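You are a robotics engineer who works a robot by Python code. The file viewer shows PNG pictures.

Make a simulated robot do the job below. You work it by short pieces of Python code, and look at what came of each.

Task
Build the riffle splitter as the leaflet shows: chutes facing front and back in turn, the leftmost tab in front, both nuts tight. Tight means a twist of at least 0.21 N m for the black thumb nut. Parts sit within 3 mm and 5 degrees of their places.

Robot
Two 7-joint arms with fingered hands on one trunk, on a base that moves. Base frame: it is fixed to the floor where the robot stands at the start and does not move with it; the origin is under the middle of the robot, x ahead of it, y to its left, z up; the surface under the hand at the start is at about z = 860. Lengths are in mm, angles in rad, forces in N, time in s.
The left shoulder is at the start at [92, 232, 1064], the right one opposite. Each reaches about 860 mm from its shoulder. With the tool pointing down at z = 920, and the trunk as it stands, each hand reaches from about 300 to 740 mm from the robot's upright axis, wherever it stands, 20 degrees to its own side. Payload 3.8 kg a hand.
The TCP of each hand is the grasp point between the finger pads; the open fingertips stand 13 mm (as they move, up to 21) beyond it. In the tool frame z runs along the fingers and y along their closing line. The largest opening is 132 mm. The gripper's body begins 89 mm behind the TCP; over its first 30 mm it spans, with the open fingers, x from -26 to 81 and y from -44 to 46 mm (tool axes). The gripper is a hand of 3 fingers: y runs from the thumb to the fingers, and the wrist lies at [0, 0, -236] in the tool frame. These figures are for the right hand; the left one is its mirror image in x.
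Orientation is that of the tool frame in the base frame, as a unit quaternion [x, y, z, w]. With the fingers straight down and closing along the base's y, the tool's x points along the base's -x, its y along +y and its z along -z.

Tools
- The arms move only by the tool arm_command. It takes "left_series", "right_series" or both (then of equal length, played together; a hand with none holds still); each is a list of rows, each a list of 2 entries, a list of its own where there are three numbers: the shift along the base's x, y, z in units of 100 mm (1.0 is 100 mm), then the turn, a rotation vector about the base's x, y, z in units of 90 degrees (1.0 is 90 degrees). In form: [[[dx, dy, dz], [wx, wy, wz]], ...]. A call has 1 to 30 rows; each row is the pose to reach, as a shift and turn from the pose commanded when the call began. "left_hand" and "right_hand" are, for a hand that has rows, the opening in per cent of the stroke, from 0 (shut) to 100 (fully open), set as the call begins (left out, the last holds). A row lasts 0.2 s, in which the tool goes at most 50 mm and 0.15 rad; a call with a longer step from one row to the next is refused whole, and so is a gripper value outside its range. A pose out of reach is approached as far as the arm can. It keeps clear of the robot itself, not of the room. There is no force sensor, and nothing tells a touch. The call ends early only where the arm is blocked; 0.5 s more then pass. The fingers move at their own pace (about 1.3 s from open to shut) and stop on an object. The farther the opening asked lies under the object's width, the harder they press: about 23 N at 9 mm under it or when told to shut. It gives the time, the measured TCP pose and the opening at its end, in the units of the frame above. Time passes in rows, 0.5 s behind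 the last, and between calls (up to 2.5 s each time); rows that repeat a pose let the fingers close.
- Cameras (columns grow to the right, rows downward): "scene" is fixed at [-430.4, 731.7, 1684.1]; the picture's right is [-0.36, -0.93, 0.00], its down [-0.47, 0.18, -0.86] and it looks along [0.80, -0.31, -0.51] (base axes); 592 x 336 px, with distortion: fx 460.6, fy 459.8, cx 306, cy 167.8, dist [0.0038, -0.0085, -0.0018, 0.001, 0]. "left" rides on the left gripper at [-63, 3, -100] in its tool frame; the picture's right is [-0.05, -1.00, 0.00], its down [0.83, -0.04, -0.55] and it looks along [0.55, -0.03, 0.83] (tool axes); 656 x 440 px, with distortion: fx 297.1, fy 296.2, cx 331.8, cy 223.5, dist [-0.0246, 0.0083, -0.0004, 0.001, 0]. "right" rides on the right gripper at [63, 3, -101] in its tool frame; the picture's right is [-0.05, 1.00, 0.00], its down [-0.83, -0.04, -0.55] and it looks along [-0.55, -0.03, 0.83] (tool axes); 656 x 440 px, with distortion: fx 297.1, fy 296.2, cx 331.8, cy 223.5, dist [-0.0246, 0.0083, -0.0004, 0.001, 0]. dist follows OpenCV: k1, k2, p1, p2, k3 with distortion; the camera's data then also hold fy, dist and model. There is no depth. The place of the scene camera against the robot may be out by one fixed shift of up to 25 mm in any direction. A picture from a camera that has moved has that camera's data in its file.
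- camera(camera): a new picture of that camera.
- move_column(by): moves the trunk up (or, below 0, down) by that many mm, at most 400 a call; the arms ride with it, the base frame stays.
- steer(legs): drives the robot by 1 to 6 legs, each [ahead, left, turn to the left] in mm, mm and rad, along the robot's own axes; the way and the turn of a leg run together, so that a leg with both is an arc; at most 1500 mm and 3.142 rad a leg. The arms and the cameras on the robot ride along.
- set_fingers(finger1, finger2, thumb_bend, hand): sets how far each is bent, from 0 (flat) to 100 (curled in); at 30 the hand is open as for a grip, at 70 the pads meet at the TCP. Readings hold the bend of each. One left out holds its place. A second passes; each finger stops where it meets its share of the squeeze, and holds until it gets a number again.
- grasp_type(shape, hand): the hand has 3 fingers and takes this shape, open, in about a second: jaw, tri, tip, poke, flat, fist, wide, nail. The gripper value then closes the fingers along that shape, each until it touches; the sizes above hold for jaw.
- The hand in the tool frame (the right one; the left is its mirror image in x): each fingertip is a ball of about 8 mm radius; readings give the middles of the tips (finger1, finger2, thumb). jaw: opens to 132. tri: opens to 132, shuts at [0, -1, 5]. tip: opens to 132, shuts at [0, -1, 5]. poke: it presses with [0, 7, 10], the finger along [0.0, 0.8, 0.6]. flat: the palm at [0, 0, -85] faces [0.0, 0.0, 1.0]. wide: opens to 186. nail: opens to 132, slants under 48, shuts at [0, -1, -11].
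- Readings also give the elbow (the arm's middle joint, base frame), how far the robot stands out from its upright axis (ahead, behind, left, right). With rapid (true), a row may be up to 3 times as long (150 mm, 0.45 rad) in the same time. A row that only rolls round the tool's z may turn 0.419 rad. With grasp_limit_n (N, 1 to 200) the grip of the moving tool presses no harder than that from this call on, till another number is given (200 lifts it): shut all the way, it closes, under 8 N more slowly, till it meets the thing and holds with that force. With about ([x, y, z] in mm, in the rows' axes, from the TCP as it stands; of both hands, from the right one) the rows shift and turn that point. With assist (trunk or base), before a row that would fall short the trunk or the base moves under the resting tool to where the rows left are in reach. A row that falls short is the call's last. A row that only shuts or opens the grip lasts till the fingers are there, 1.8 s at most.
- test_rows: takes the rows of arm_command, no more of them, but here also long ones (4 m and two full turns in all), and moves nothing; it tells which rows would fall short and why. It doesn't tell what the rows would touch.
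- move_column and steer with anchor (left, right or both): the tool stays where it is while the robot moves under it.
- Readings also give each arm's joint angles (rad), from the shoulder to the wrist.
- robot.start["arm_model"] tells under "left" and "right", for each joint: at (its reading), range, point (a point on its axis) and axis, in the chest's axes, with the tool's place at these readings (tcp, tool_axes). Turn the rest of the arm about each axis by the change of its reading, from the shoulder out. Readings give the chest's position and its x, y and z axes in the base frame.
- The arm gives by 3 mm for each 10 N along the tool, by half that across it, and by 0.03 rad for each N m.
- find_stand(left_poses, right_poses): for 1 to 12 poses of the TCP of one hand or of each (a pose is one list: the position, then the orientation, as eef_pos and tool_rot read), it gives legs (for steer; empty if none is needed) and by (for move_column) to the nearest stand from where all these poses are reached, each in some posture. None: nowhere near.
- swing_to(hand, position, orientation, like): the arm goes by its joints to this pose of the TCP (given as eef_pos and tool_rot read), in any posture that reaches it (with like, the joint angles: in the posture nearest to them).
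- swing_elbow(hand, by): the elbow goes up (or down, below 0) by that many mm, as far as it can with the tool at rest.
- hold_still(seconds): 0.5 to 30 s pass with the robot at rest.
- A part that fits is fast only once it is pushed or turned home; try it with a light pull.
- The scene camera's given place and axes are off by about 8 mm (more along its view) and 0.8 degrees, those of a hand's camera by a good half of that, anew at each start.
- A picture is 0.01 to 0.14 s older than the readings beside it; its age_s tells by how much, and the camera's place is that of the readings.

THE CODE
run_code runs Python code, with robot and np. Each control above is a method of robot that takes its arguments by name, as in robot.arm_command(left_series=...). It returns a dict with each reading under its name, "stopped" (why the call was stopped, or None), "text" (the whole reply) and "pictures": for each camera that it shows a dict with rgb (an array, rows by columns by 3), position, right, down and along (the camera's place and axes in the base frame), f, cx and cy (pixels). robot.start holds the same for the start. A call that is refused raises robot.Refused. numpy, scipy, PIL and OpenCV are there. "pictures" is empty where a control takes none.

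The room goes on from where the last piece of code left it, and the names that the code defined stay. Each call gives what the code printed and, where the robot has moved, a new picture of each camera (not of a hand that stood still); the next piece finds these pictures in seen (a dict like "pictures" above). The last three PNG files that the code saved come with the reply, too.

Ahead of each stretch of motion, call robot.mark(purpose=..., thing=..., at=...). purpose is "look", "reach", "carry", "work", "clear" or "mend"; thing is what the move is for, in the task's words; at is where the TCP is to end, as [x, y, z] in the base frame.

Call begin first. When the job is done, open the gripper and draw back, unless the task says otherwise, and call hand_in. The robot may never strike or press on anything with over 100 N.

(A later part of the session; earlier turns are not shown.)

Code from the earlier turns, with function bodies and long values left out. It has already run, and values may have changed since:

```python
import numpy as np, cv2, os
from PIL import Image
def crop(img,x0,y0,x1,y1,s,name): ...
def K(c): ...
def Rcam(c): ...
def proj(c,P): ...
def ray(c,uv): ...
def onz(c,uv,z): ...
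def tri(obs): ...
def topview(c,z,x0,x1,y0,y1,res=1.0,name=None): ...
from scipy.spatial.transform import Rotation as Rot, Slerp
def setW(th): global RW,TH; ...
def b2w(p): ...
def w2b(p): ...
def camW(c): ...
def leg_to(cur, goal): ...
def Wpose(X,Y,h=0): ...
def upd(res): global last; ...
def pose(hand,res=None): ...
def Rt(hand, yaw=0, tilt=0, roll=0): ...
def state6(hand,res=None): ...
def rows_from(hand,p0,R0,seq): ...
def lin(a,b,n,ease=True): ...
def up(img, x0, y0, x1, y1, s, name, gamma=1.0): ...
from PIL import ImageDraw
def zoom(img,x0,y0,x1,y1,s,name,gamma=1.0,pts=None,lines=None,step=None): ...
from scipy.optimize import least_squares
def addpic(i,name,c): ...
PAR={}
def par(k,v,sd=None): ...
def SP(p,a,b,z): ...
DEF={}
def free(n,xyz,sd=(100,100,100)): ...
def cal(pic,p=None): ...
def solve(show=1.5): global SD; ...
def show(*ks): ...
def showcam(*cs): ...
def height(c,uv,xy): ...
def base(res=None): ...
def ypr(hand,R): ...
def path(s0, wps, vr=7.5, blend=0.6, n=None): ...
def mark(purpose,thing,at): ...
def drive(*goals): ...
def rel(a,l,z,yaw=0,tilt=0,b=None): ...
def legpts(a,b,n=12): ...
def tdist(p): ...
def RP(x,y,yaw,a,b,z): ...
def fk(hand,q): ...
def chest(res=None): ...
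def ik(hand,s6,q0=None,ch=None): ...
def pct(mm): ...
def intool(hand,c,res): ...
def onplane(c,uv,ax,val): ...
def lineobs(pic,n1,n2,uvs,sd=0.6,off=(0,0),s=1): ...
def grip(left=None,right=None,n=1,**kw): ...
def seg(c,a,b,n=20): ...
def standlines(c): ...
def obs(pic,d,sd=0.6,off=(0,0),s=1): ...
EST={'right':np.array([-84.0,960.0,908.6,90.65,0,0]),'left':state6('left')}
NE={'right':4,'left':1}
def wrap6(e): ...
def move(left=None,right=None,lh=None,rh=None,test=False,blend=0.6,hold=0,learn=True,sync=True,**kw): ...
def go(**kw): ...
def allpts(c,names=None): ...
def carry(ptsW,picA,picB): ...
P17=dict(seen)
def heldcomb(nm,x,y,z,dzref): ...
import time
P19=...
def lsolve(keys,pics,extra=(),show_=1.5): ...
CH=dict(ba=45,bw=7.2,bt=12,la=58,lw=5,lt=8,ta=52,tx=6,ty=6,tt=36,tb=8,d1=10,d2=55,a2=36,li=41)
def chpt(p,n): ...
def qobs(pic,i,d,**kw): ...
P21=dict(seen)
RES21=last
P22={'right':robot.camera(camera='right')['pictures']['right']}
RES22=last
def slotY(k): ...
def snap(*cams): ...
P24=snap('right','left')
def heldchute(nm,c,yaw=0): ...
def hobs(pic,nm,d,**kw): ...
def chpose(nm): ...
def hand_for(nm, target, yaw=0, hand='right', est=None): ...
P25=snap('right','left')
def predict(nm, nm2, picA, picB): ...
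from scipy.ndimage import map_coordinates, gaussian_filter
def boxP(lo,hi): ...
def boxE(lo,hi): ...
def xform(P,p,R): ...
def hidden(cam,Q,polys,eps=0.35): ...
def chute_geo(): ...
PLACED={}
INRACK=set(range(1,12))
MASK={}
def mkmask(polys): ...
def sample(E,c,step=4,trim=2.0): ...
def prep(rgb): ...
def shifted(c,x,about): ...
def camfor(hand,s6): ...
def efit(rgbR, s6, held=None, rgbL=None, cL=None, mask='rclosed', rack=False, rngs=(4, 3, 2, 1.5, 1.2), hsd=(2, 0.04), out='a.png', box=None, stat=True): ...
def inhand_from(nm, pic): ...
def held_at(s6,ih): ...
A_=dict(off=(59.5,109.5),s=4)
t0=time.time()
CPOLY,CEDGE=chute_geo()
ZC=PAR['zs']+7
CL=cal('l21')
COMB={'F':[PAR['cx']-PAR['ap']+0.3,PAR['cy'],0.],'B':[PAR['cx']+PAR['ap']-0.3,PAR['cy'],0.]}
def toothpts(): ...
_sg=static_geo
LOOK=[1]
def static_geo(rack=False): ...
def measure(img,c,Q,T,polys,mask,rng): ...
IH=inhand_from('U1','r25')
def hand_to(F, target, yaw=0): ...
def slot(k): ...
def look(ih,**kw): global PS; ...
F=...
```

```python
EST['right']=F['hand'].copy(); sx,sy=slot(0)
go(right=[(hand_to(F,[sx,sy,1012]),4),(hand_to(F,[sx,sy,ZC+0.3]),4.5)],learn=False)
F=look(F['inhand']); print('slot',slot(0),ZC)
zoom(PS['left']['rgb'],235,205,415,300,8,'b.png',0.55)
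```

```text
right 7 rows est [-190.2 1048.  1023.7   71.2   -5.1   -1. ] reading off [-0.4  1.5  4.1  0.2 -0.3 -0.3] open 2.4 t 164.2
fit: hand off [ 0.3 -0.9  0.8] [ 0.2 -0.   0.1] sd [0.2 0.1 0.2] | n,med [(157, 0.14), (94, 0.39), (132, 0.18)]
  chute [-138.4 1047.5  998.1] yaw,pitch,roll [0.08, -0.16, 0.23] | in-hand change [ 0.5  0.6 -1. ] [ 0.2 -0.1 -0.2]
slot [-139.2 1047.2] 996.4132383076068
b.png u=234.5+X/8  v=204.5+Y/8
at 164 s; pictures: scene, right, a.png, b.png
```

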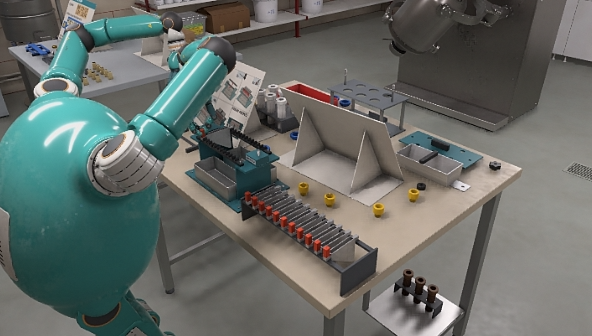

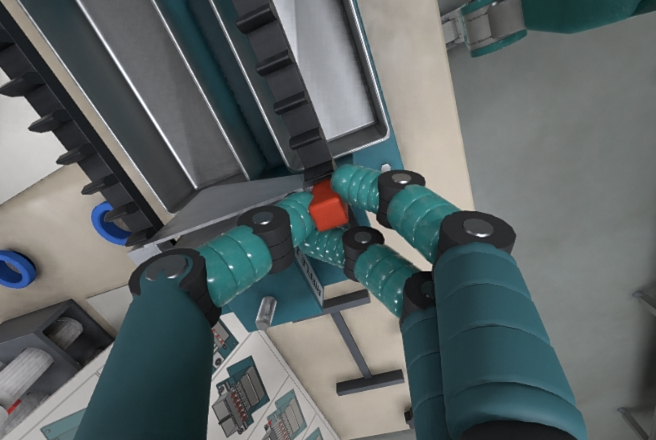

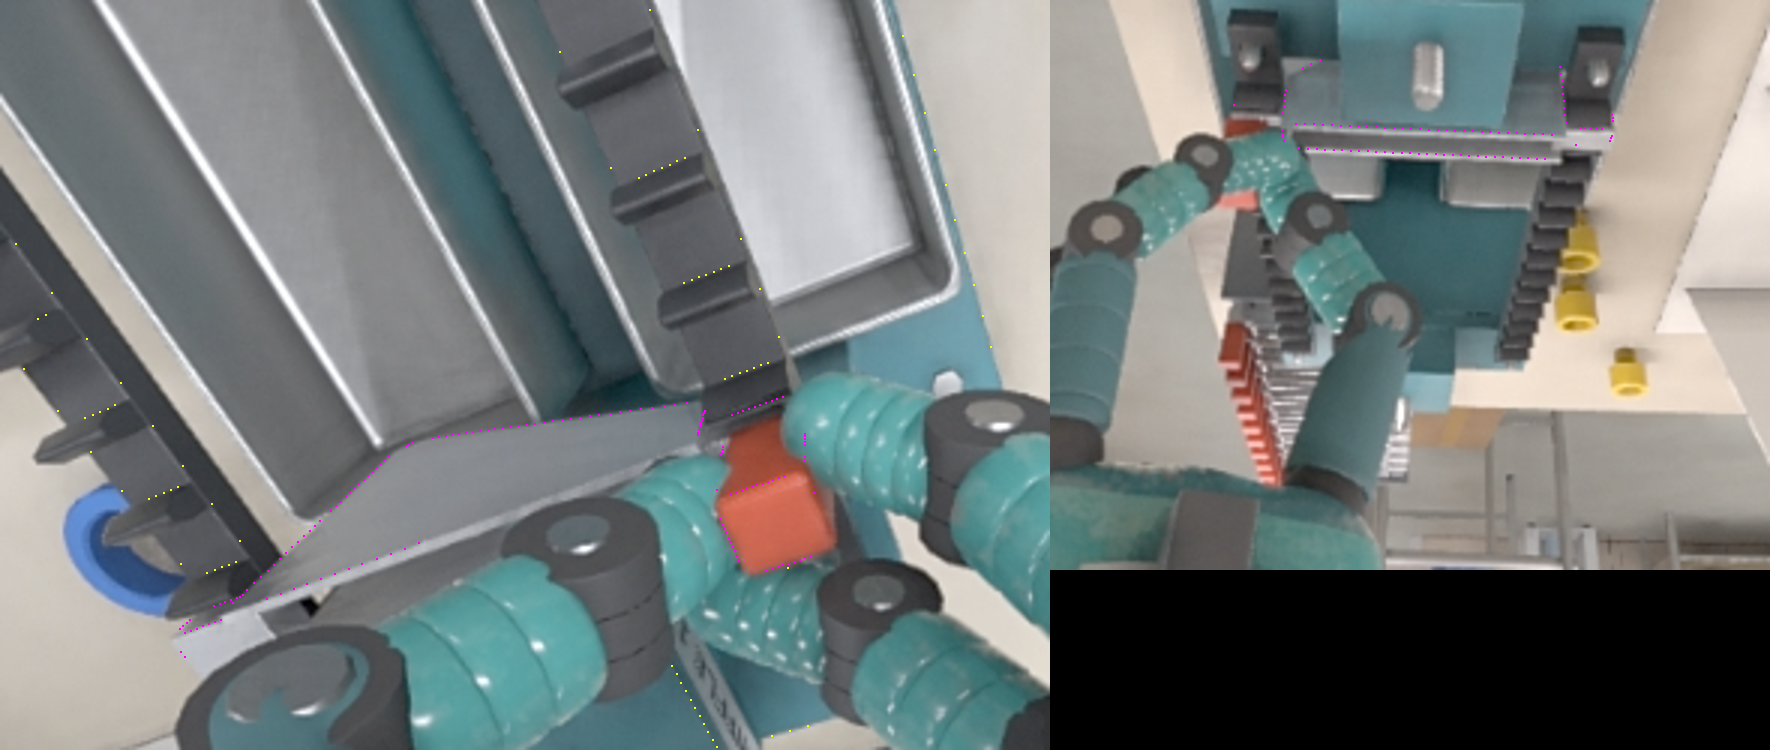

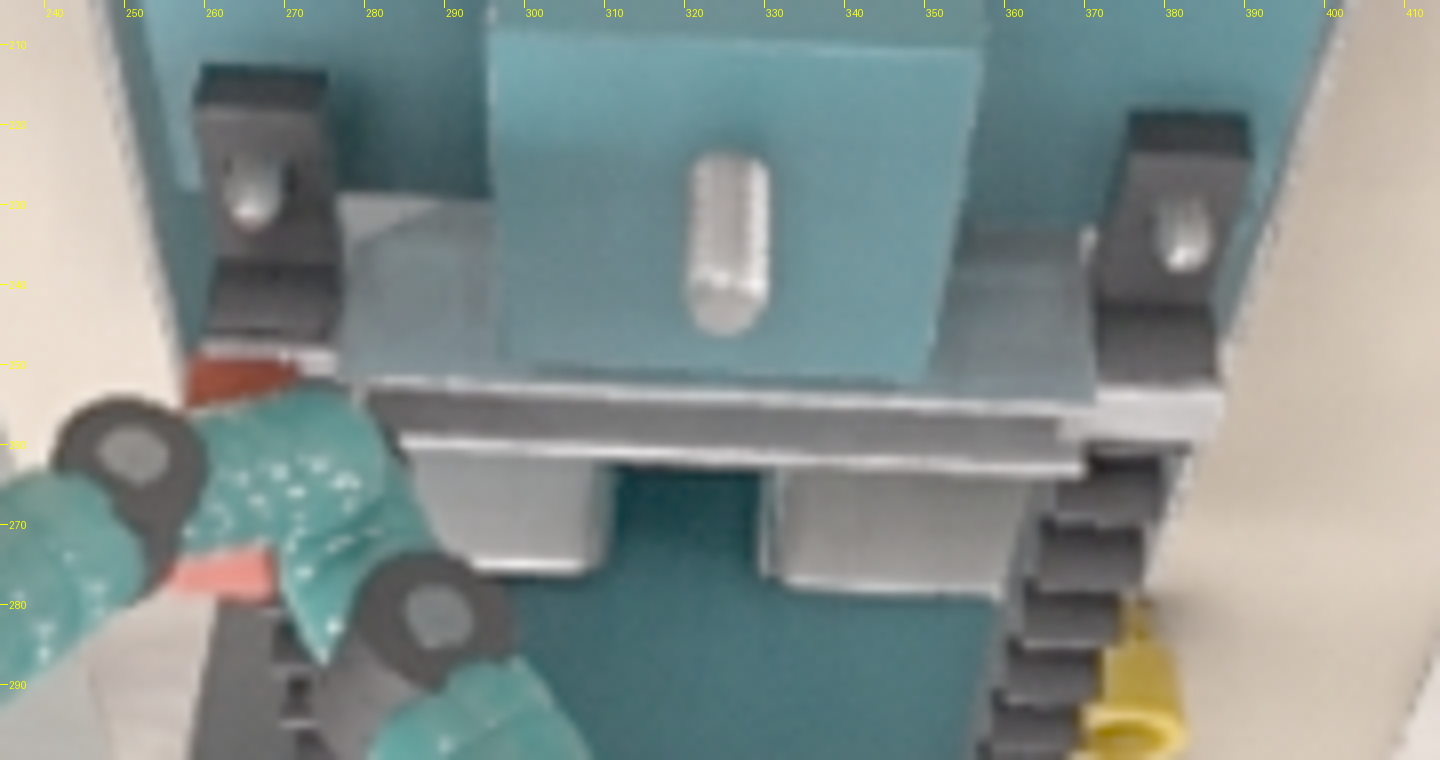

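```python
def tabpos(i): return DEF[f'q{i}tabC'](PAR)
def release_and_next(i,z=977):
    e=EST['right'].copy()
    mark('clear','chute',e[:3]+[0,0,35])
    grip(right=pct(30))
    EST['right']=(EST['right']+2*(EST['right']+wrap6(state6('right')-EST['right'])))/3; NE['right']=2
    e=EST['right'].copy(); t=tabpos(i)
    mark('reach','next chute',[t[0],t[1],963])
    if e[3]<180:
        wps=[([e[0],e[1],e[2]+20,e[3],e[4],e[5]],12),([e[0]-5,e[1]-25,1066,90,0,0],35),([-232,max(t[1]+60,min(760,e[1]-60)),1060,90,0,0],48),([t[0],t[1],1005,90,0,0],48),([t[0],t[1],z,90,0,0],18)]
    else:
        wps=[([e[0],e[1],e[2]+20,e[3],e[4],e[5]],12),([e[0]-5,e[1]-10,1066,e[3]-10,0,0],35),([t[0],t[1]+10,1055,98,0,0],48,8.3),([t[0],t[1],1005,90,0,0],40),([t[0],t[1],z,90,0,0],18)]
    go(right=wps)
def look_pick(i,out='a.png',mask='r30'):
    global PS
    PS=snap('right','left'); INRACK.discard(i)
    s=(2*EST['right']+EST['right']+wrap6(state6('right')-EST['right']))/3
    h=(np.array([PAR[f'q{i}x'],PAR[f'q{i}y'],PAR['zrail']]),Rot.from_euler('z',PAR[f'q{i}yaw']).as_matrix())
    # the camera is fitted to the rack's chutes, then the chute to be picked on its own
    INRACK.add(i); F0=efit(PS['right']['rgb'],s,None,mask=mask,rack=True,out=None,rngs=(5,4,3,2,1.5)); INRACK.discard(i)
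    F=efit(PS['right']['rgb'],F0['hand'],h,mask=mask,rack=True,hsd=(0.7,0.006),rngs=(2.5,2,1.5,1.2),out=out,box=(60,110,420,330))
    tab=F['p']+F['R']@chpt(PAR,'tabC'); print('  tab top - TCP',tab-F['hand'][:3],'hand',F['hand'])
    F['tab']=tab; return F
PLACED[0]=(np.r_[slot(0),ZC],np.eye(3))
release_and_next(1)
F=look_pick(1)
zoom(PS['left']['rgb'],235,205,415,300,8,'b.png',0.55,pts=proj(CL,[PLACED[0][0]+chpt(PAR,n) for n in ('tabFL','tabBL','tabFR','tabBR','bodFL','bodBL','bodFR','bodBR','lugBL','lugBR')]))
```

```text
right [-191.1 1049.9 1026.2   71.4   -5.4   -1.3] open 30.3 [[12.3, 23.0, 4.5], [-11.8, 22.0, 5.1], [-0.3, -23.7, 3.5]] None t 165.6
right 20 rows est [-243.7  429.4  977.2   90.     0.    -0. ] reading off [ 1.1  0.4  0.6 -0.1  0.1 -0. ] open 31.3 t 170.0
fit: hand off [ 1.2 -1.7 -2.4] [ 0.2 -0.1  0. ] sd [0.1 0.2 0.3] | n,med [(755, 0.34)]
fit: hand off [-0.   0.2 -0.3] [ 0.1  0.1 -0. ] sd [0.1 0.3 0.4] | n,med [(158, 0.37), (664, 0.34)]
  chute [-189.5  430.1  932.7] yaw,pitch,roll [0.51, -0.23, 0.27] | in-hand change [-0.   0.1 -0.1] [ 0.2 -0.3  0.6]
  tab top - TCP [-1.9  1.6 -7.2] hand [-242.3  427.9  974.6   90.     0.4    0. ]
b.png u=234.5+X/8  v=204.5+Y/8
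at 170 s; pictures: scene, right, a.png, b.png
```

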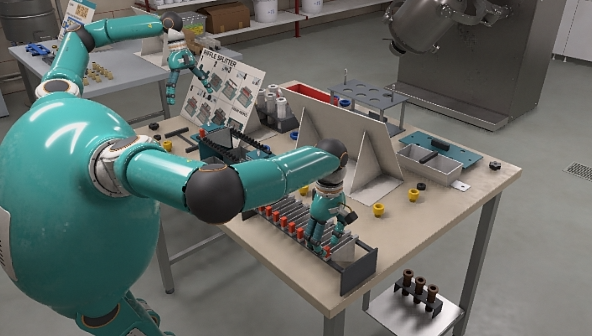

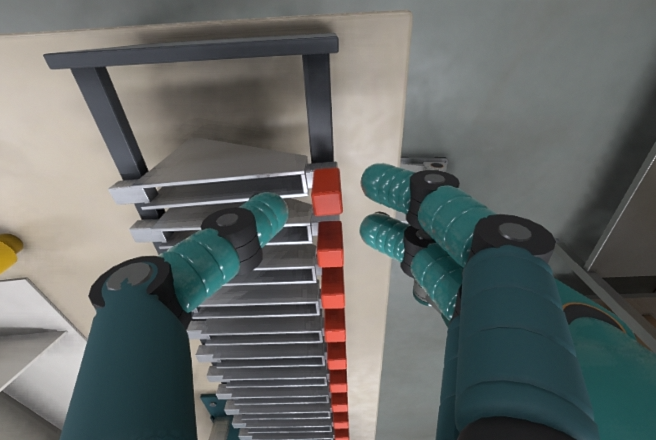

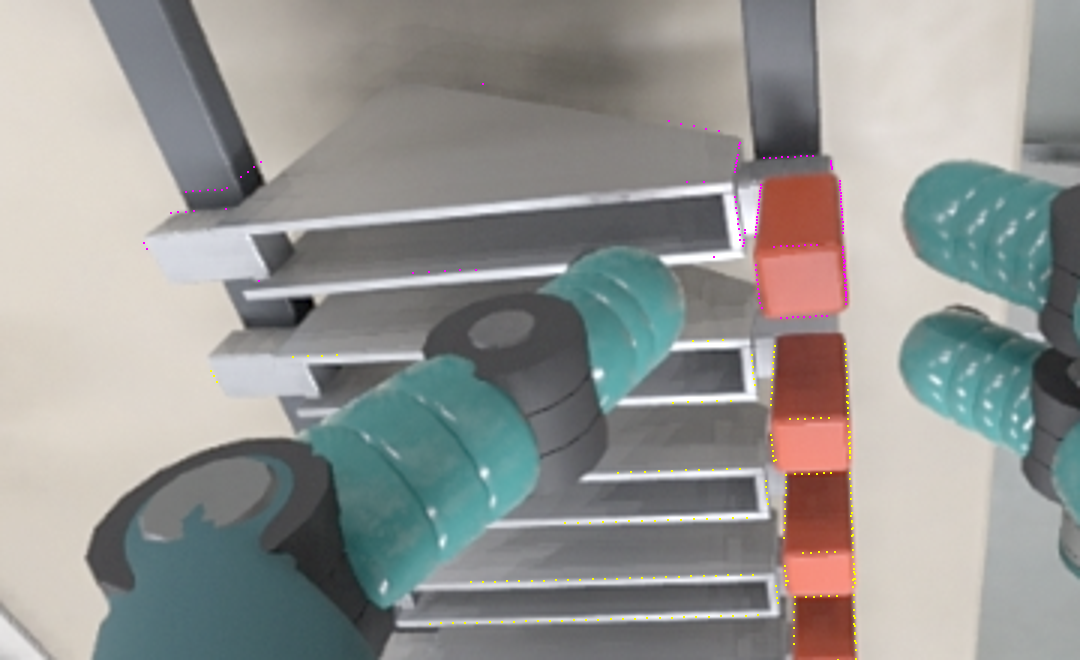

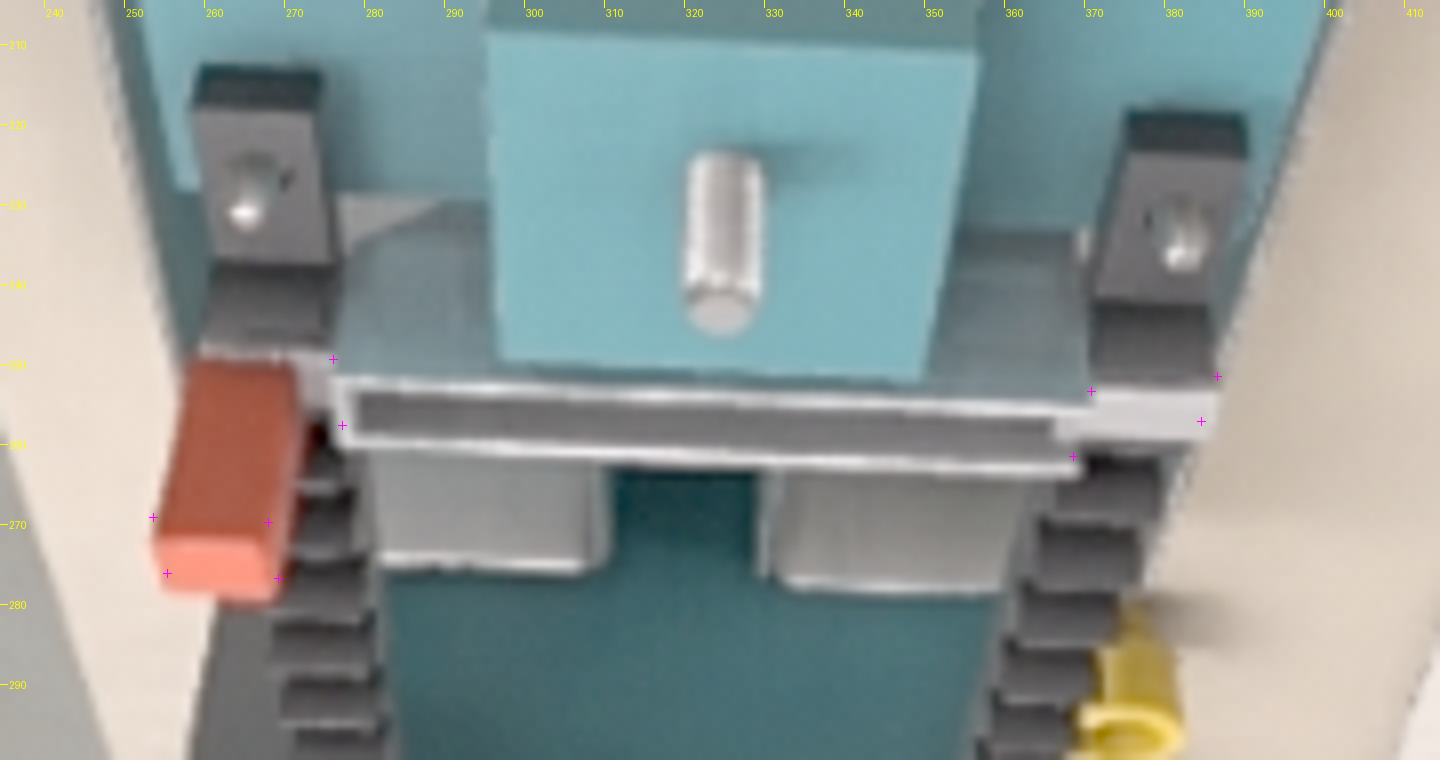

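```python
PS1=PS
def look_pick(i,out='a.png',mask='r30',new=True,yaw=None):
    global PS
    if new: PS=snap('right','left')
    s=(2*EST['right']+EST['right']+wrap6(state6('right')-EST['right']))/3
    yw=PAR[f'q{i}yaw'] if yaw is None else np.radians(yaw); Rq=Rot.from_euler('z',yw).as_matrix()
    t=tabpos(i); h=(t-Rq@chpt(PAR,'tabC'),Rq)
    INRACK.add(i); F0=efit(PS['right']['rgb'],s,None,mask=mask,rack=True,out=None,rngs=(5,4,3,2,1.5)); INRACK.discard(i)
    F=efit(PS['right']['rgb'],F0['hand'],h,mask=mask,rack=True,hsd=(np.array([0.8,0.8,0.2]),np.array([0.003,0.002,0.03])),rngs=(4,3,2,1.5,1.2),out=out,box=(60,110,420,330))
    tab=F['p']+F['R']@chpt(PAR,'tabC'); print('  tab top - TCP',tab-F['hand'][:3],'hand',F['hand'])
    F['tab']=tab; return F
import inspect
_efit_src=None
def efit(rgbR,s6,held=None,rgbL=None,cL=None,mask='rclosed',rack=False,rngs=(4,3,2,1.5,1.2),hsd=(2,0.04),out='a.png',box=None,stat=True):
    cR=camfor('right',s6); about=s6[:3]; IR=prep(rgbR); IL=prep(rgbL) if rgbL is not None else None
    SPo,SE=static_geo(rack); Qs,Ts,_=sample(SE,cR)
    x=np.zeros(12); sd=np.r_[[1.2]*3,[0.003]*3,np.ones(3)*hsd[0],np.ones(3)*hsd[1]]
    if held is not None:
        p0,R0=held; piv=p0+R0@chpt(PAR,'tabC')-[0,0,8]
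        loc=lambda c:sample([(p0+R0@a,p0+R0@b,t) for a,b,t in CEDGE],c,3)
        Qh,Th,_=loc(cR)
        if IL is not None:
            Ql,Tl,tl=loc(cL); keep=np.array([not t.startswith('tab') for t in tl]); Ql,Tl=Ql[keep],Tl[keep]
    def HT(x):
        Rb=Rot.from_rotvec(x[9:12]).as_matrix()
        if rack: return Rb,piv+x[6:9]-Rb@piv      # a chute in the rack does not ride with the hand
        Ra=Rot.from_rotvec(x[3:6]).as_matrix()
        return Ra@Rb, about+x[:3]+Ra@(piv+x[6:9]-Rb@piv-about)
    for rng in rngs:
        c=shifted(cR,x,about); polys=list(SPo); sets=[]
        if held is not None:
            R,t=HT(x); polys+=[xform(P,R@p0+t,R@R0) for P in CPOLY]
            sets.append(('R',1,Qh)+measure(IR,c,Qh@R.T+t,Th@R.T,polys,MASK[mask],rng))
            if IL is not None: sets.append(('L',1,Ql)+measure(IL,cL,Ql@R.T+t,Tl@R.T,polys,MASK['lopen'],min(rng,2.5)))
        if stat: sets.append(('R',0,Qs)+measure(IR,c,Qs,Ts,polys,MASK[mask],min(rng,3) if held is not None else rng))
        def res(x,split=False):
            o=[]; c=shifted(cR,x,about)
            if held is not None: R,t=HT(x)
            for cam,h,Q,ok,uv,nr,w in sets:
                q=Q[ok]@R.T+t if h else Q[ok]
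                e=((proj(c if cam=='R' else cL,q)-uv[ok])*nr[ok]).sum(1)
                o.append(e if split else w[ok]*np.sign(e)*np.sqrt(np.log1p((e/(0.25*rng+0.2))**2))*(0.25*rng+0.2)/1.0)
            return o if split else np.concatenate(o+[x/sd])
        s=least_squares(res,x,x_scale=sd); x=s.x
    es=res(x,True); sig=np.sqrt(np.diag(np.linalg.inv(s.jac.T@s.jac)))
    print('fit: hand off',x[:3],np.degrees(x[3:6]),'sd',sig[:3],'| n,med',[(len(e),round(float(np.median(np.abs(e))),2)) for e in es if len(e)])
    Rh=Rot.from_rotvec(x[3:6]).as_matrix()@Rt('right',*s6[3:]); a=ypr('right',Rh); a[0]=s6[3]+((a[0]-s6[3]+180)%360-180)
    r=dict(hand=np.r_[s6[:3]+x[:3],a],cam=shifted(cR,x,about))
    if held is not None:
        R,t=HT(x); r['p'],r['R']=R@p0+t,R@R0
        r['inhand']=(Rh.T@(r['p']-r['hand'][:3]),Rh.T@r['R'])
        print('  chute',r['p'],'yaw,pitch,roll',np.round(Rot.from_matrix(r['R']).as_euler('ZYX',degrees=True),2).tolist(),'| change',x[6:9],np.degrees(x[9:]))
    if out:
        ims=[]
        for cam,rgb,bx,sc in (('R',rgbR,box or (70,60,400,280),3),('L',rgbL,(230,215,410,435),3)):
            if rgb is None: continue
            x0,y0,x1,y1=bx; a=(255*(rgb[y0:y1,x0:x1]/255.)**0.65).astype(np.uint8)
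            im=Image.fromarray(a).resize(((x1-x0)*sc,(y1-y0)*sc),Image.BICUBIC); d=ImageDraw.Draw(im)
            for cm,h,Q,ok,uv,nr,w in sets:
                if cm!=cam: continue
                q=Q[ok]@R.T+t if h else Q[ok]
                for u,v in proj(r['cam'] if cam=='R' else cL,q):
                    X,Y=(u-x0+.5)*sc,(v-y0+.5)*sc; d.rectangle([X-1,Y-1,X,Y],fill=(255,0,255) if h else (255,255,0))
            ims.append(im)
        W_=sum(i.width for i in ims); H_=max(i.height for i in ims); big=Image.new('RGB',(W_,H_)); o=0
        for i in ims: big.paste(i,(o,0)); o+=i.width
        big.save(out)
    return r
F=look_pick(1,new=False,yaw=1.8)
print(proj(CL,[[COMB['B'][0],COMB['B'][1]+(6-t)*PAR['tp'],ZC+PAR['th']] for t in range(4)]).ravel())
c=CL; zoom(P21['left']['rgb'],355,210,405,290,12,'b.png',0.45,pts=proj(c,[[COMB['B'][0]+s*6.9,COMB['B'][1]+yy,z] for s in (-1,1) for yy,z in [(PAR['cl'],ZC),(PAR['cl'],PAR['zs'])]+[((6-t)*16,ZC+PAR['th']) for t in range(5)]+[(98,ZC)]]))
```

```text
fit: hand off [ 1.2 -1.7 -2.5] [ 0.2 -0.   0. ] sd [0.1 0.2 0.3] | n,med [(752, 0.35)]
fit: hand off [-0.  -0.2  0.1] [-0.  0. -0.] sd [0.1 0.3 0.3] | n,med [(249, 0.22), (663, 0.36)]
  chute [-189.8  431.8  932.8] yaw,pitch,roll [2.67, -0.0, 0.16] | change [-0.2 -0.1 -0.1] [0.2 0.  0.9]
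  tab top - TCP [-1.9  1.5 -7.2] hand [-242.3  427.7  974.9   90.     0.3    0. ]
[379.2 249.7 376.2 259.2 373.5 268.  371.  276.1]
b.png u=354.5+X/12  v=209.5+Y/12
at 170 s; pictures: a.png, b.png
```

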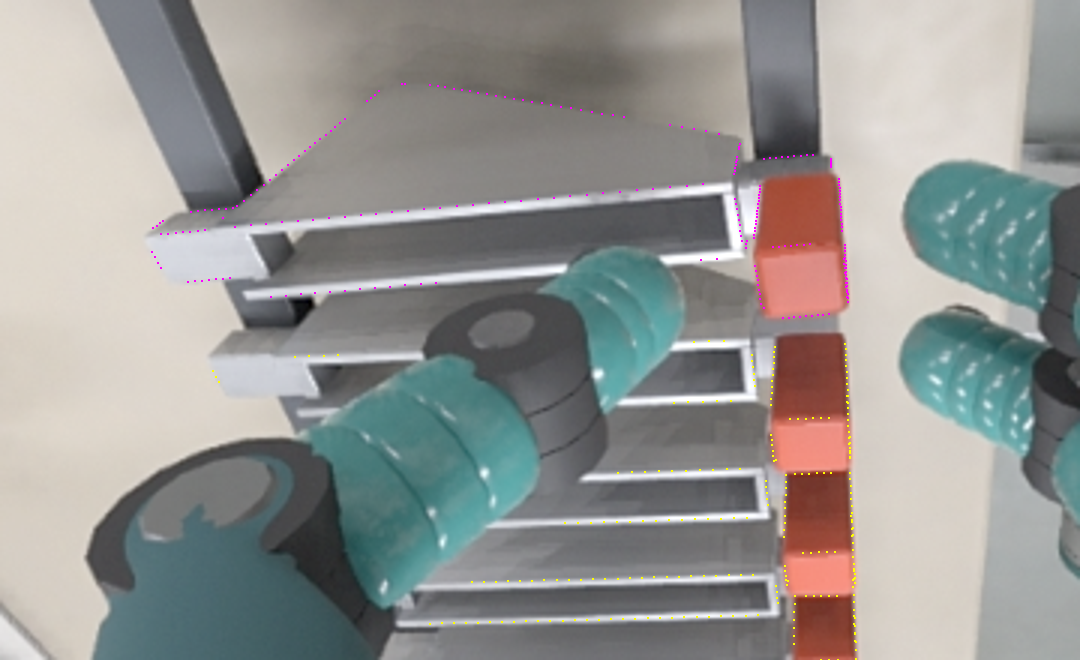

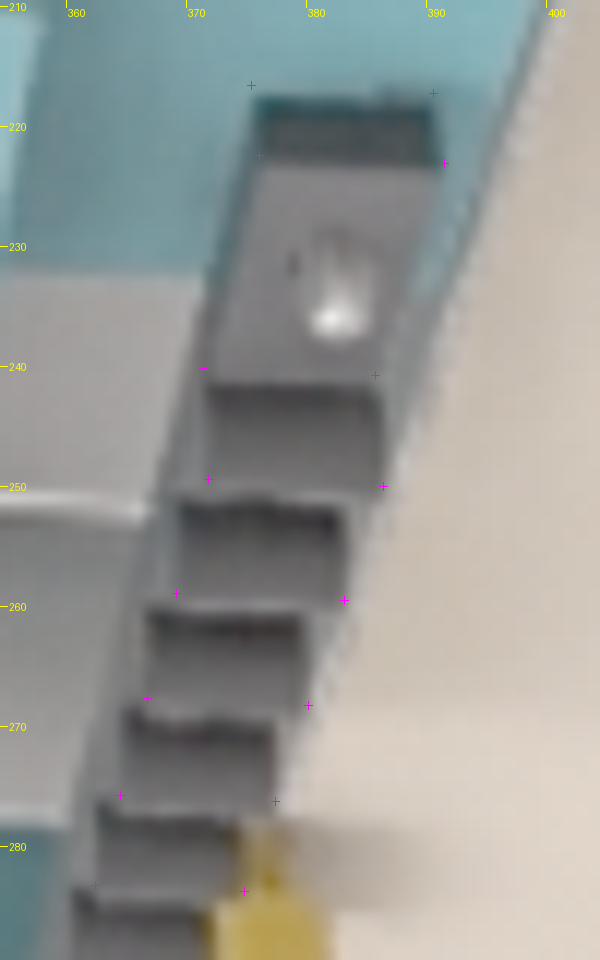

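```python
c0=camfor('right',np.zeros(6)); R00=Rt('right',0,0,0)
def cam2tool(v): return R00.T@(c0['position']+Rcam(c0).T@v)
c=cal('r22'); print('first grip: tab top in tool frame',cam2tool((DEF['q0tabC'](PAR)-c['position'])@Rcam(c).T))
CTr=dict(c0); CTr['position']=R00.T@c0['position']
for k in ('right','down','along'): CTr[k]=R00.T@c0[k]
def ballcirc(c,p,r):
    d=p-c['position']; L=np.linalg.norm(d); d/=L; a=np.cross(d,[1,0,0]); a/=np.linalg.norm(a); b=np.cross(d,a)
    t=np.linspace(0,2*np.pi,40); return proj(c,p+r*(np.outer(np.cos(t),a)+np.outer(np.sin(t),b)))
tips=np.array([[12,22.5,5.1],[-12,22.5,5.1],[0,-23.7,3.5]])
zoom(PS['right']['rgb'],230,150,420,270,7,'a.png',0.7,lines=[ballcirc(CTr,p,r) for p,r in zip(tips,(8.3,8.3,9.0))])
```

```text
first grip: tab top in tool frame [ 0.5  1.  -5.1]
a.png u=229.5+X/7  v=149.5+Y/7
at 170 s; pictures: a.png
```

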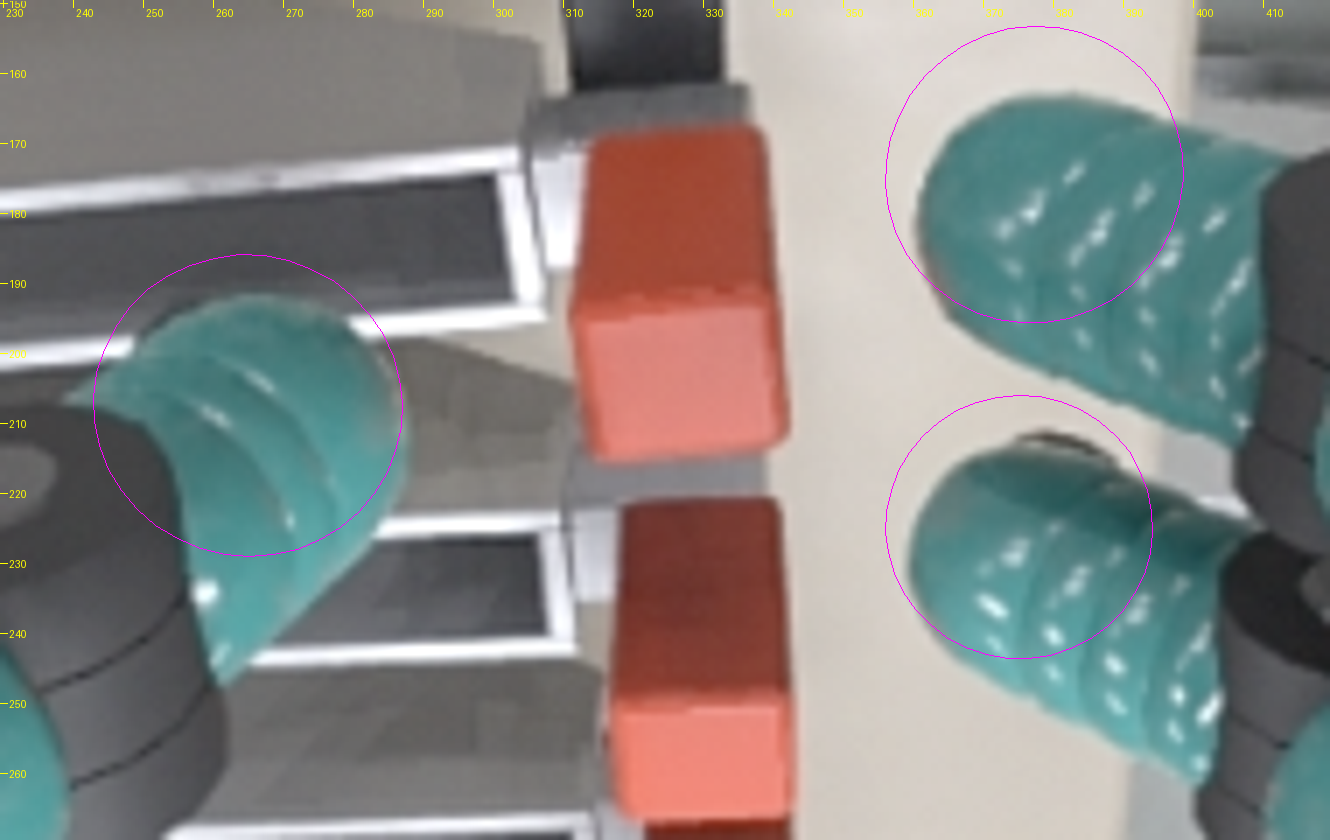

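```python
ESTsave=EST['right'].copy(); 
def fit_pick(rgb,s,i,inrack,yaw=None,out='a.png',mask='r30'):
    global INRACK
    keep=INRACK; INRACK=set(inrack)|{i}
    yw=PAR[f'q{i}yaw'] if yaw is None else np.radians(yaw); Rq=Rot.from_euler('z',yw).as_matrix()
    t=tabpos(i); h=(t-Rq@chpt(PAR,'tabC'),Rq)
    F0=efit(rgb,s,None,mask=mask,rack=True,out=None,rngs=(5,4,3,2,1.5)); INRACK.discard(i)
    F=efit(rgb,F0['hand'],h,mask=mask,rack=True,hsd=(np.array([0.8,0.8,0.2]),np.array([0.003,0.002,0.03])),rngs=(4,3,2,1.5,1.2),out=out,box=(60,110,420,330))
    INRACK=keep
    F['tab']=F['p']+F['R']@chpt(PAR,'tabC'); F['tabtool']=Rt('right',*F['hand'][3:]).T@(F['tab']-F['hand'][:3]); print('  tab top in tool frame',F['tabtool'],'hand',F['hand'])
    return F
_=fit_pick(P22['right']['rgb'],state6('right',RES22),0,range(1,12),out=None)
_=fit_pick(P21['right']['rgb'],state6('right',RES21),0,range(1,12),out=None)
print(state6('right',RES22),state6('right',RES21),state6('right'))
```

```text
fit: hand off [ 0.9 -0.7 -2.1] [ 0.4 -0.   0.1] sd [0.  0.2 0.2] | n,med [(750, 0.26)]
fit: hand off [-0.1 -0.3  0.2] [-0.  -0.1 -0. ] sd [0.1 0.3 0.3] | n,med [(257, 0.22), (621, 0.26)]
  chute [-189.7  398.2  932.7] yaw,pitch,roll [0.17, 0.06, 0.25] | change [-0.1 -0.4 -0.1] [0.2 0.1 0.2]
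  tab top in tool frame [ 1.2  1.2 -6.2] hand [-243.   399.1  961.5   90.1    0.1   -0.2]
fit: hand off [ 0.5 -0.6 -1.3] [0.2 0.  0.1] sd [0.1 0.1 0.2] | n,med [(832, 0.32)]
fit: hand off [-0.1  0.2 -0.2] [ 0.  -0.  -0.1] sd [0.1 0.2 0.3] | n,med [(261, 0.22), (700, 0.32)]
  chute [-189.8  398.4  932.8] yaw,pitch,roll [-0.01, 0.06, 0.13] | change [-0.2  0.  -0. ] [0.1 0.1 0.1]
  tab top in tool frame [-0.1  0.4 22.8] hand [-244.   398.2  990.6   90.1   -0.    -0.1]
[-243.8  400.1  963.3   90.1   -0.2   -0.1] [-244.4  398.7  992.1   90.1   -0.2   -0.1] [-243.   429.7  977.6   89.9    0.1   -0. ]
at 170 s; pictures: none, as the robot has not moved
```

```python
AIM=np.array([-0.8,0.7,-6.2])
def pick_pose(F):
    yaw=90+Rot.from_matrix(F['R']).as_euler('ZYX',degrees=True)[0]
    R=Rt('right',yaw,0,0); return np.r_[F['tab']-R@AIM,yaw,0,0]
F=fit_pick(PS['right']['rgb'],F['hand'],1,range(2,12),yaw=2.6,out=None)
EST['right']=F['hand'].copy(); g=pick_pose(F); g[1]-=0.3
go(right=[(g,7)],learn=False)
PS=snap('right','left')
F=fit_pick(PS['right']['rgb'],EST['right'],1,range(2,12),yaw=2.6,out=None)
if abs(F['tabtool'][0]-AIM[0])<0.8:
    grip(right=1.5)
    PG=snap('right')
    zoom(PG['right']['rgb'],70,130,420,270,4,'a.png',0.7)
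```

```text
fit: hand off [ 0.1  0.1 -0.2] [0.1 0.1 0. ] sd [0.1 0.2 0.3] | n,med [(764, 0.37)]
fit: hand off [-0.1 -0.1  0.2] [-0. -0. -0.] sd [0.1 0.3 0.3] | n,med [(248, 0.22), (663, 0.36)]
  chute [-189.8  431.8  932.8] yaw,pitch,roll [2.68, 0.01, 0.16] | change [-0.2 -0.1 -0.1] [0.2 0.  0.1]
  tab top in tool frame [-1.4  1.9  7.2] hand [-242.3  427.7  974.9   90.     0.3    0.1]
right 4 rows est [-243.5  428.1  961.5   92.7    0.     0. ] reading off [-1.4  2.8  1.6 -0.3  0.1 -0. ] open 31.3 t 171.0
fit: hand off [-0.1 -0.8  1.3] [ 0.   0.2 -0.2] sd [0.1 0.2 0.3] | n,med [(675, 0.43)]
fit: hand off [ 0.1  1.7 -0.5] [-0.1 -0.1  0. ] sd [0.1 0.3 0.3] | n,med [(248, 0.19), (574, 0.31)]
  chute [-189.8  431.7  932.8] yaw,pitch,roll [2.54, 0.05, -0.05] | change [-0.2  0.   0. ] [-0.1  0.  -0.1]
  tab top in tool frame [-0.4  0.7 -5.5] hand [-243.5  428.9  962.4   92.5   -0.1    0.2]
right [-245.   430.9  963.1   92.4    0.1   -0. ] open 5.6 [[11.5, 14.2, 5.1], [-13.6, 8.2, 6.1], [-0.1, -13.4, 4.7]] None t 172.5
a.png u=69.5+X/4  v=129.5+Y/4
at 173 s; pictures: scene, right, a.png
```

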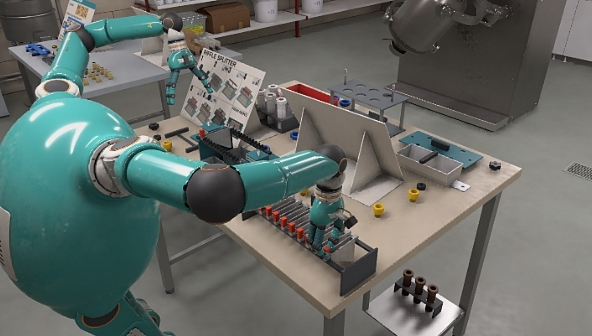

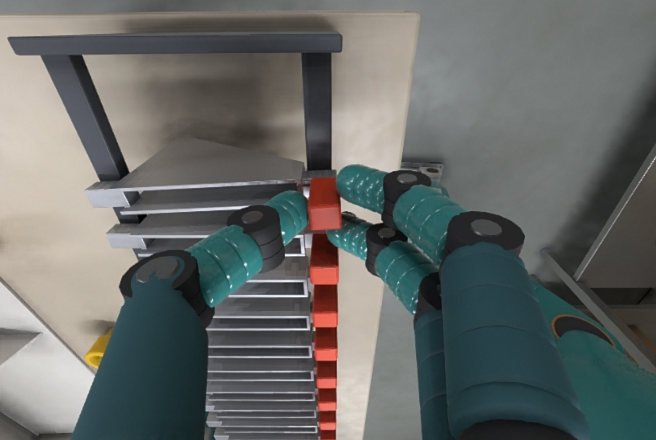

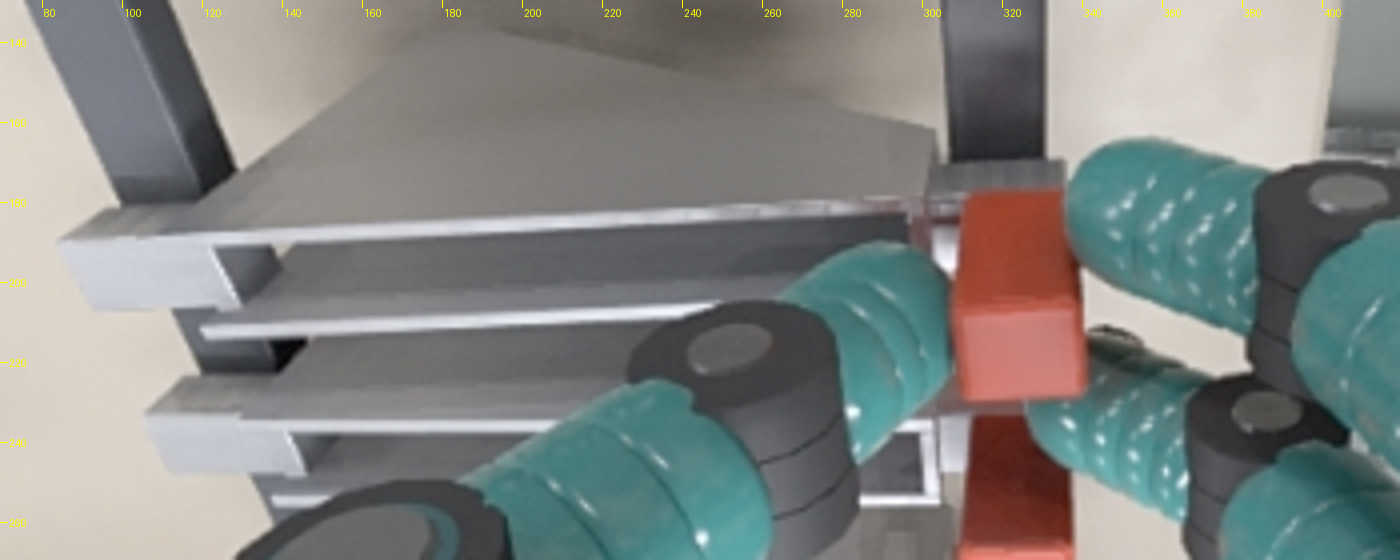

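```python
AIM=np.array([-2.4,0.9,-6.0])
EST['right']=F['hand'].copy()
mark('mend','chute tab, gripped off centre',pick_pose(F))
grip(right=pct(20))
g=pick_pose(F); print(g-F['hand'])
go(right=[(g,5)],learn=False,blend=0.3)
PS=snap('right')
F=fit_pick(PS['right']['rgb'],EST['right'],1,range(2,12),yaw=2.6,out=None,mask='rclosed')
if abs(F['tabtool'][0]-AIM[0])<0.8:
    grip(right=1.5)
    PG=snap('right')
    zoom(PG['right']['rgb'],70,130,420,270,4,'a.png',0.7)
```

```text
right [-245.   430.9  963.1   92.4    0.1   -0. ] open 19.8 [[11.7, 17.8, 4.7], [-12.0, 19.0, 7.2], [-0.2, -19.1, 4.5]] None t 173.7
[ 0.3 -2.  -0.5  0.1  0.1 -0.2]
right 2 rows est [-243.2  426.9  961.8   92.5    0.     0. ] reading off [-0.6  0.7  1.1 -0.2 -0.2 -0.4] open 20.0 t 174.4
fit: hand off [ 0.2 -0.8 -1.4] [ 0.2 -0.2 -0. ] sd [0.1 0.4 0.4] | n,med [(530, 0.39)]
fit: hand off [-0.1  0.6 -0.6] [ 0.1 -0.  -0. ] sd [0.1 0.4 0.4] | n,med [(93, 0.35), (487, 0.34)]
  chute [-190.8  432.5  933. ] yaw,pitch,roll [2.83, -0.03, -0.01] | change [-1.2  0.6  0.1] [-0.  -0.   0.2]
  tab top in tool frame [-3.2  2.  -8. ] hand [-243.1  426.7  959.9   92.5    0.2   -0.3]
at 174 s; pictures: scene, right
```

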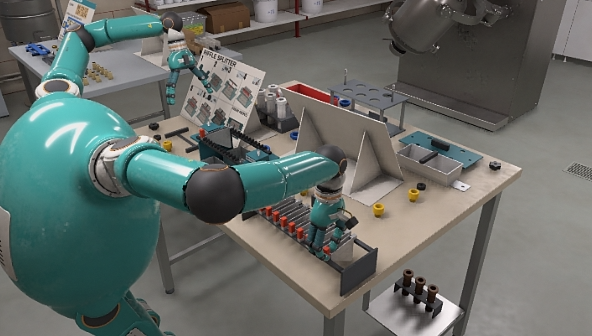

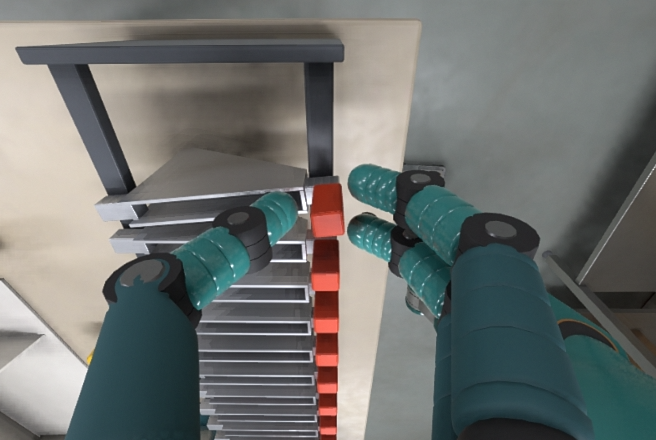

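```python
def fit_pick2(rgb,s,i,inrack,out='a.png',mask='r30',yaws=(-3,0,3,6,9),dxy=(0,0)):
    global INRACK
    import io,contextlib
    keep=INRACK; INRACK=set(inrack)-{i}
    with contextlib.redirect_stdout(io.StringIO()):
        F0=efit(rgb,s,None,mask=mask,rack=True,out=None,rngs=(4,3,2,1.5))
    I=prep(rgb); best=None; polys0,_=static_geo(True)
    Q,T,_=sample(CEDGE_W(np.zeros(3),np.eye(3)),dict(position=np.array([-54,-63,130.])),3)
    for yw in np.arange(min(yaws),max(yaws)+.1,0.75):
      for dx in (-1.5,0,1.5):
       for dy in (-1.5,0,1.5):
        Rq=Rot.from_euler('z',yw,degrees=True).as_matrix(); p=tabpos(i)+[dxy[0]+dx,dxy[1]+dy,0]-Rq@chpt(PAR,'tabC')
        ok,uv,nr,w=measure(I,F0['cam'],Q@Rq.T+p,T@Rq.T,[xform(P,p,Rq) for P in CPOLY],MASK[mask],2)
        e=((proj(F0['cam'],Q@Rq.T+p)-uv)*nr).sum(1); sc=(w*np.exp(-e**2/2))[ok].sum()
        if best is None or sc>best[0]: best=(sc,p,Rq)
    F=efit(rgb,F0['hand'],best[1:],mask=mask,rack=True,hsd=(np.array([1.2,1.2,0.2]),np.array([0.003,0.002,0.02])),rngs=(3,2,1.5,1.2),out=out,box=(60,110,420,330))
    INRACK=keep
    F['tab']=F['p']+F['R']@chpt(PAR,'tabC'); F['tabtool']=Rt('right',*F['hand'][3:]).T@(F['tab']-F['hand'][:3]); print('  tab top in tool frame',F['tabtool'],'hand',F['hand'])
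    return F
def CEDGE_W(p,R): return [(p+R@a,p+R@b,t) for a,b,t in CEDGE]
F=fit_pick2(PS['right']['rgb'],EST['right'],1,range(2,12),mask='r30')
```

```text
fit: hand off [-0.1 -0.4  0.5] [-0.1 -0.1 -0. ] sd [0.1 0.3 0.3] | n,med [(257, 0.26), (587, 0.34)]
  chute [-191.2  433.8  932.8] yaw,pitch,roll [5.5, -0.01, 0.26] | change [ 0.1 -0.8 -0.1] [0.3 0.  0.2]
  tab top in tool frame [-2.6  2.3 -6.9] hand [-243.1  426.   960.8   92.5    0.1   -0.4]
at 174 s; pictures: a.png
```

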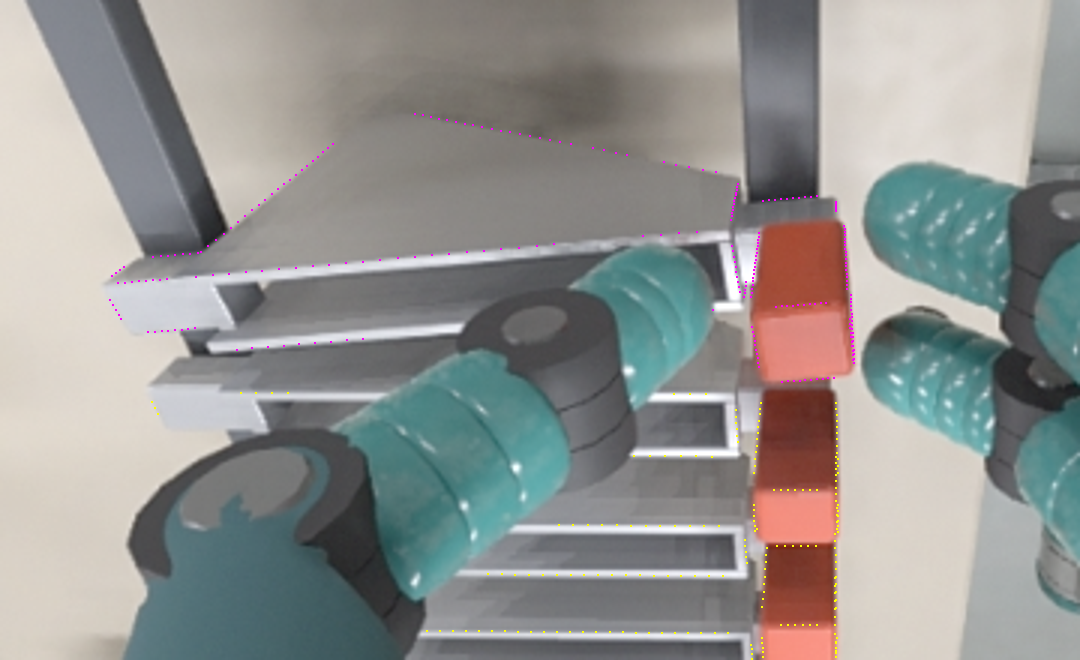

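```python
EST['right']=F['hand'].copy()
mark('reach','chute tab',EST['right'])
grip(right=1.5)
PG=snap('right'); zoom(PG['right']['rgb'],70,130,420,270,4,'a.png',0.7)
print(robot.camera(camera='right').get('right_fingertips'))
```

```text
right [-243.6  427.8  962.8   92.4   -0.2   -0.4] open 8.0 [[12.5, 5.6, 3.1], [-11.7, 13.1, 5.0], [-0.3, -10.1, 2.8]] None t 175.5
a.png u=69.5+X/4  v=129.5+Y/4
None
at 176 s; pictures: scene, right, a.png
```

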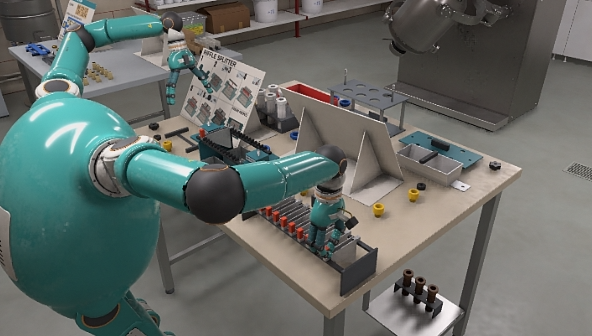

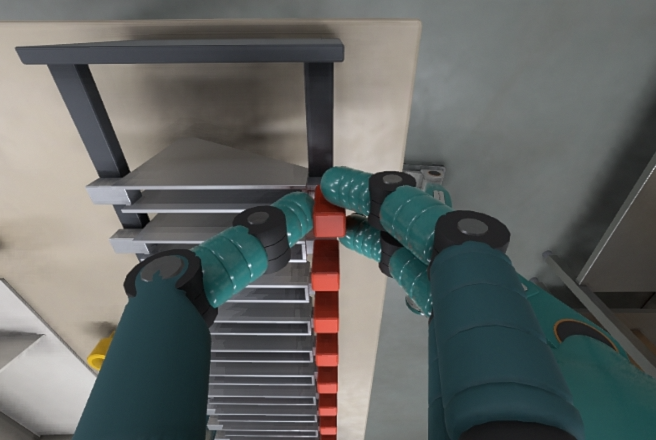

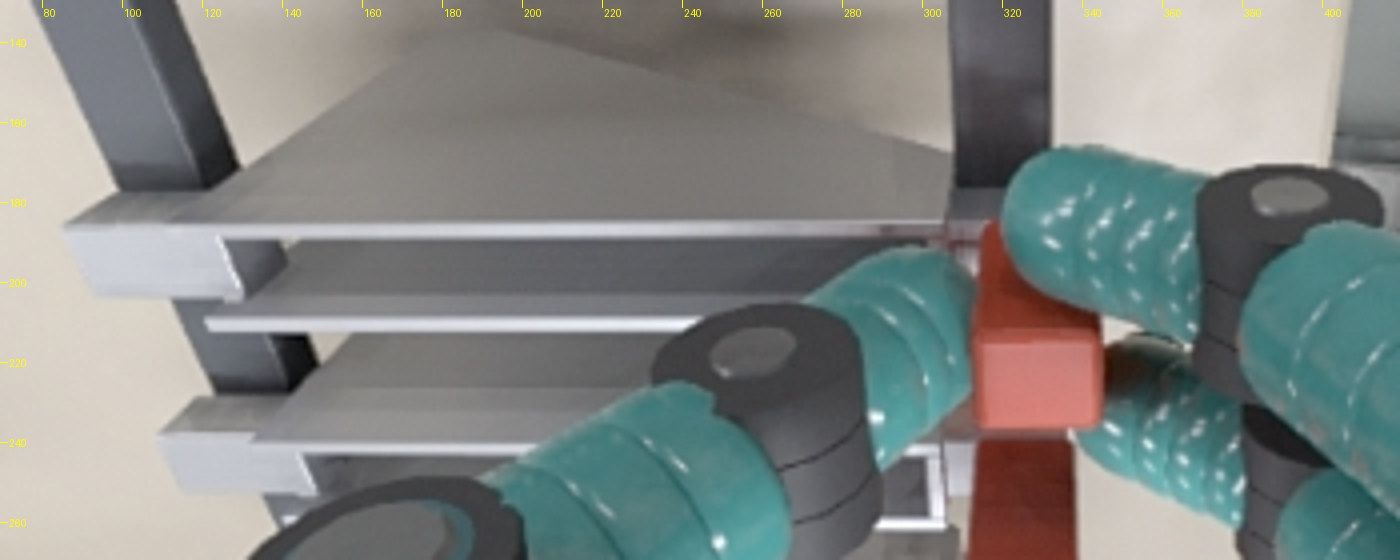

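```python
AIM=np.array([-1.5,0.5,-6.0])
mark('mend','chute tab, gripped off centre',EST['right'])
grip(right=pct(20))
PS=snap('right')
F=fit_pick2(PS['right']['rgb'],EST['right'],1,range(2,12),mask='r30',yaws=(-9,4),dxy=(-1.5,0),out='b.png')
print(pick_pose(F)-F['hand'])
```

```text
right [-244.   427.8  962.9   92.4   -0.2   -0.3] open 19.9 [[11.4, 16.9, 5.2], [-12.6, 17.8, 5.3], [0.0, -17.8, 4.2]] None t 176.8
fit: hand off [-0.  -0.5  0.6] [-0.1 -0.1 -0. ] sd [0.1 0.3 0.3] | n,med [(246, 0.27), (587, 0.38)]
  chute [-191.6  427.4  932.7] yaw,pitch,roll [-0.25, 0.02, 0.21] | change [-0.5 -0.2 -0.1] [ 0.2  0.  -0.2]
  tab top in tool frame [-1.6  2.7 -6.9] hand [-243.3  426.   960.8   92.5    0.    -0.4]
[-2.3 -0.   0.9 -2.7 -0.   0.4]
at 177 s; pictures: scene, right, b.png
```

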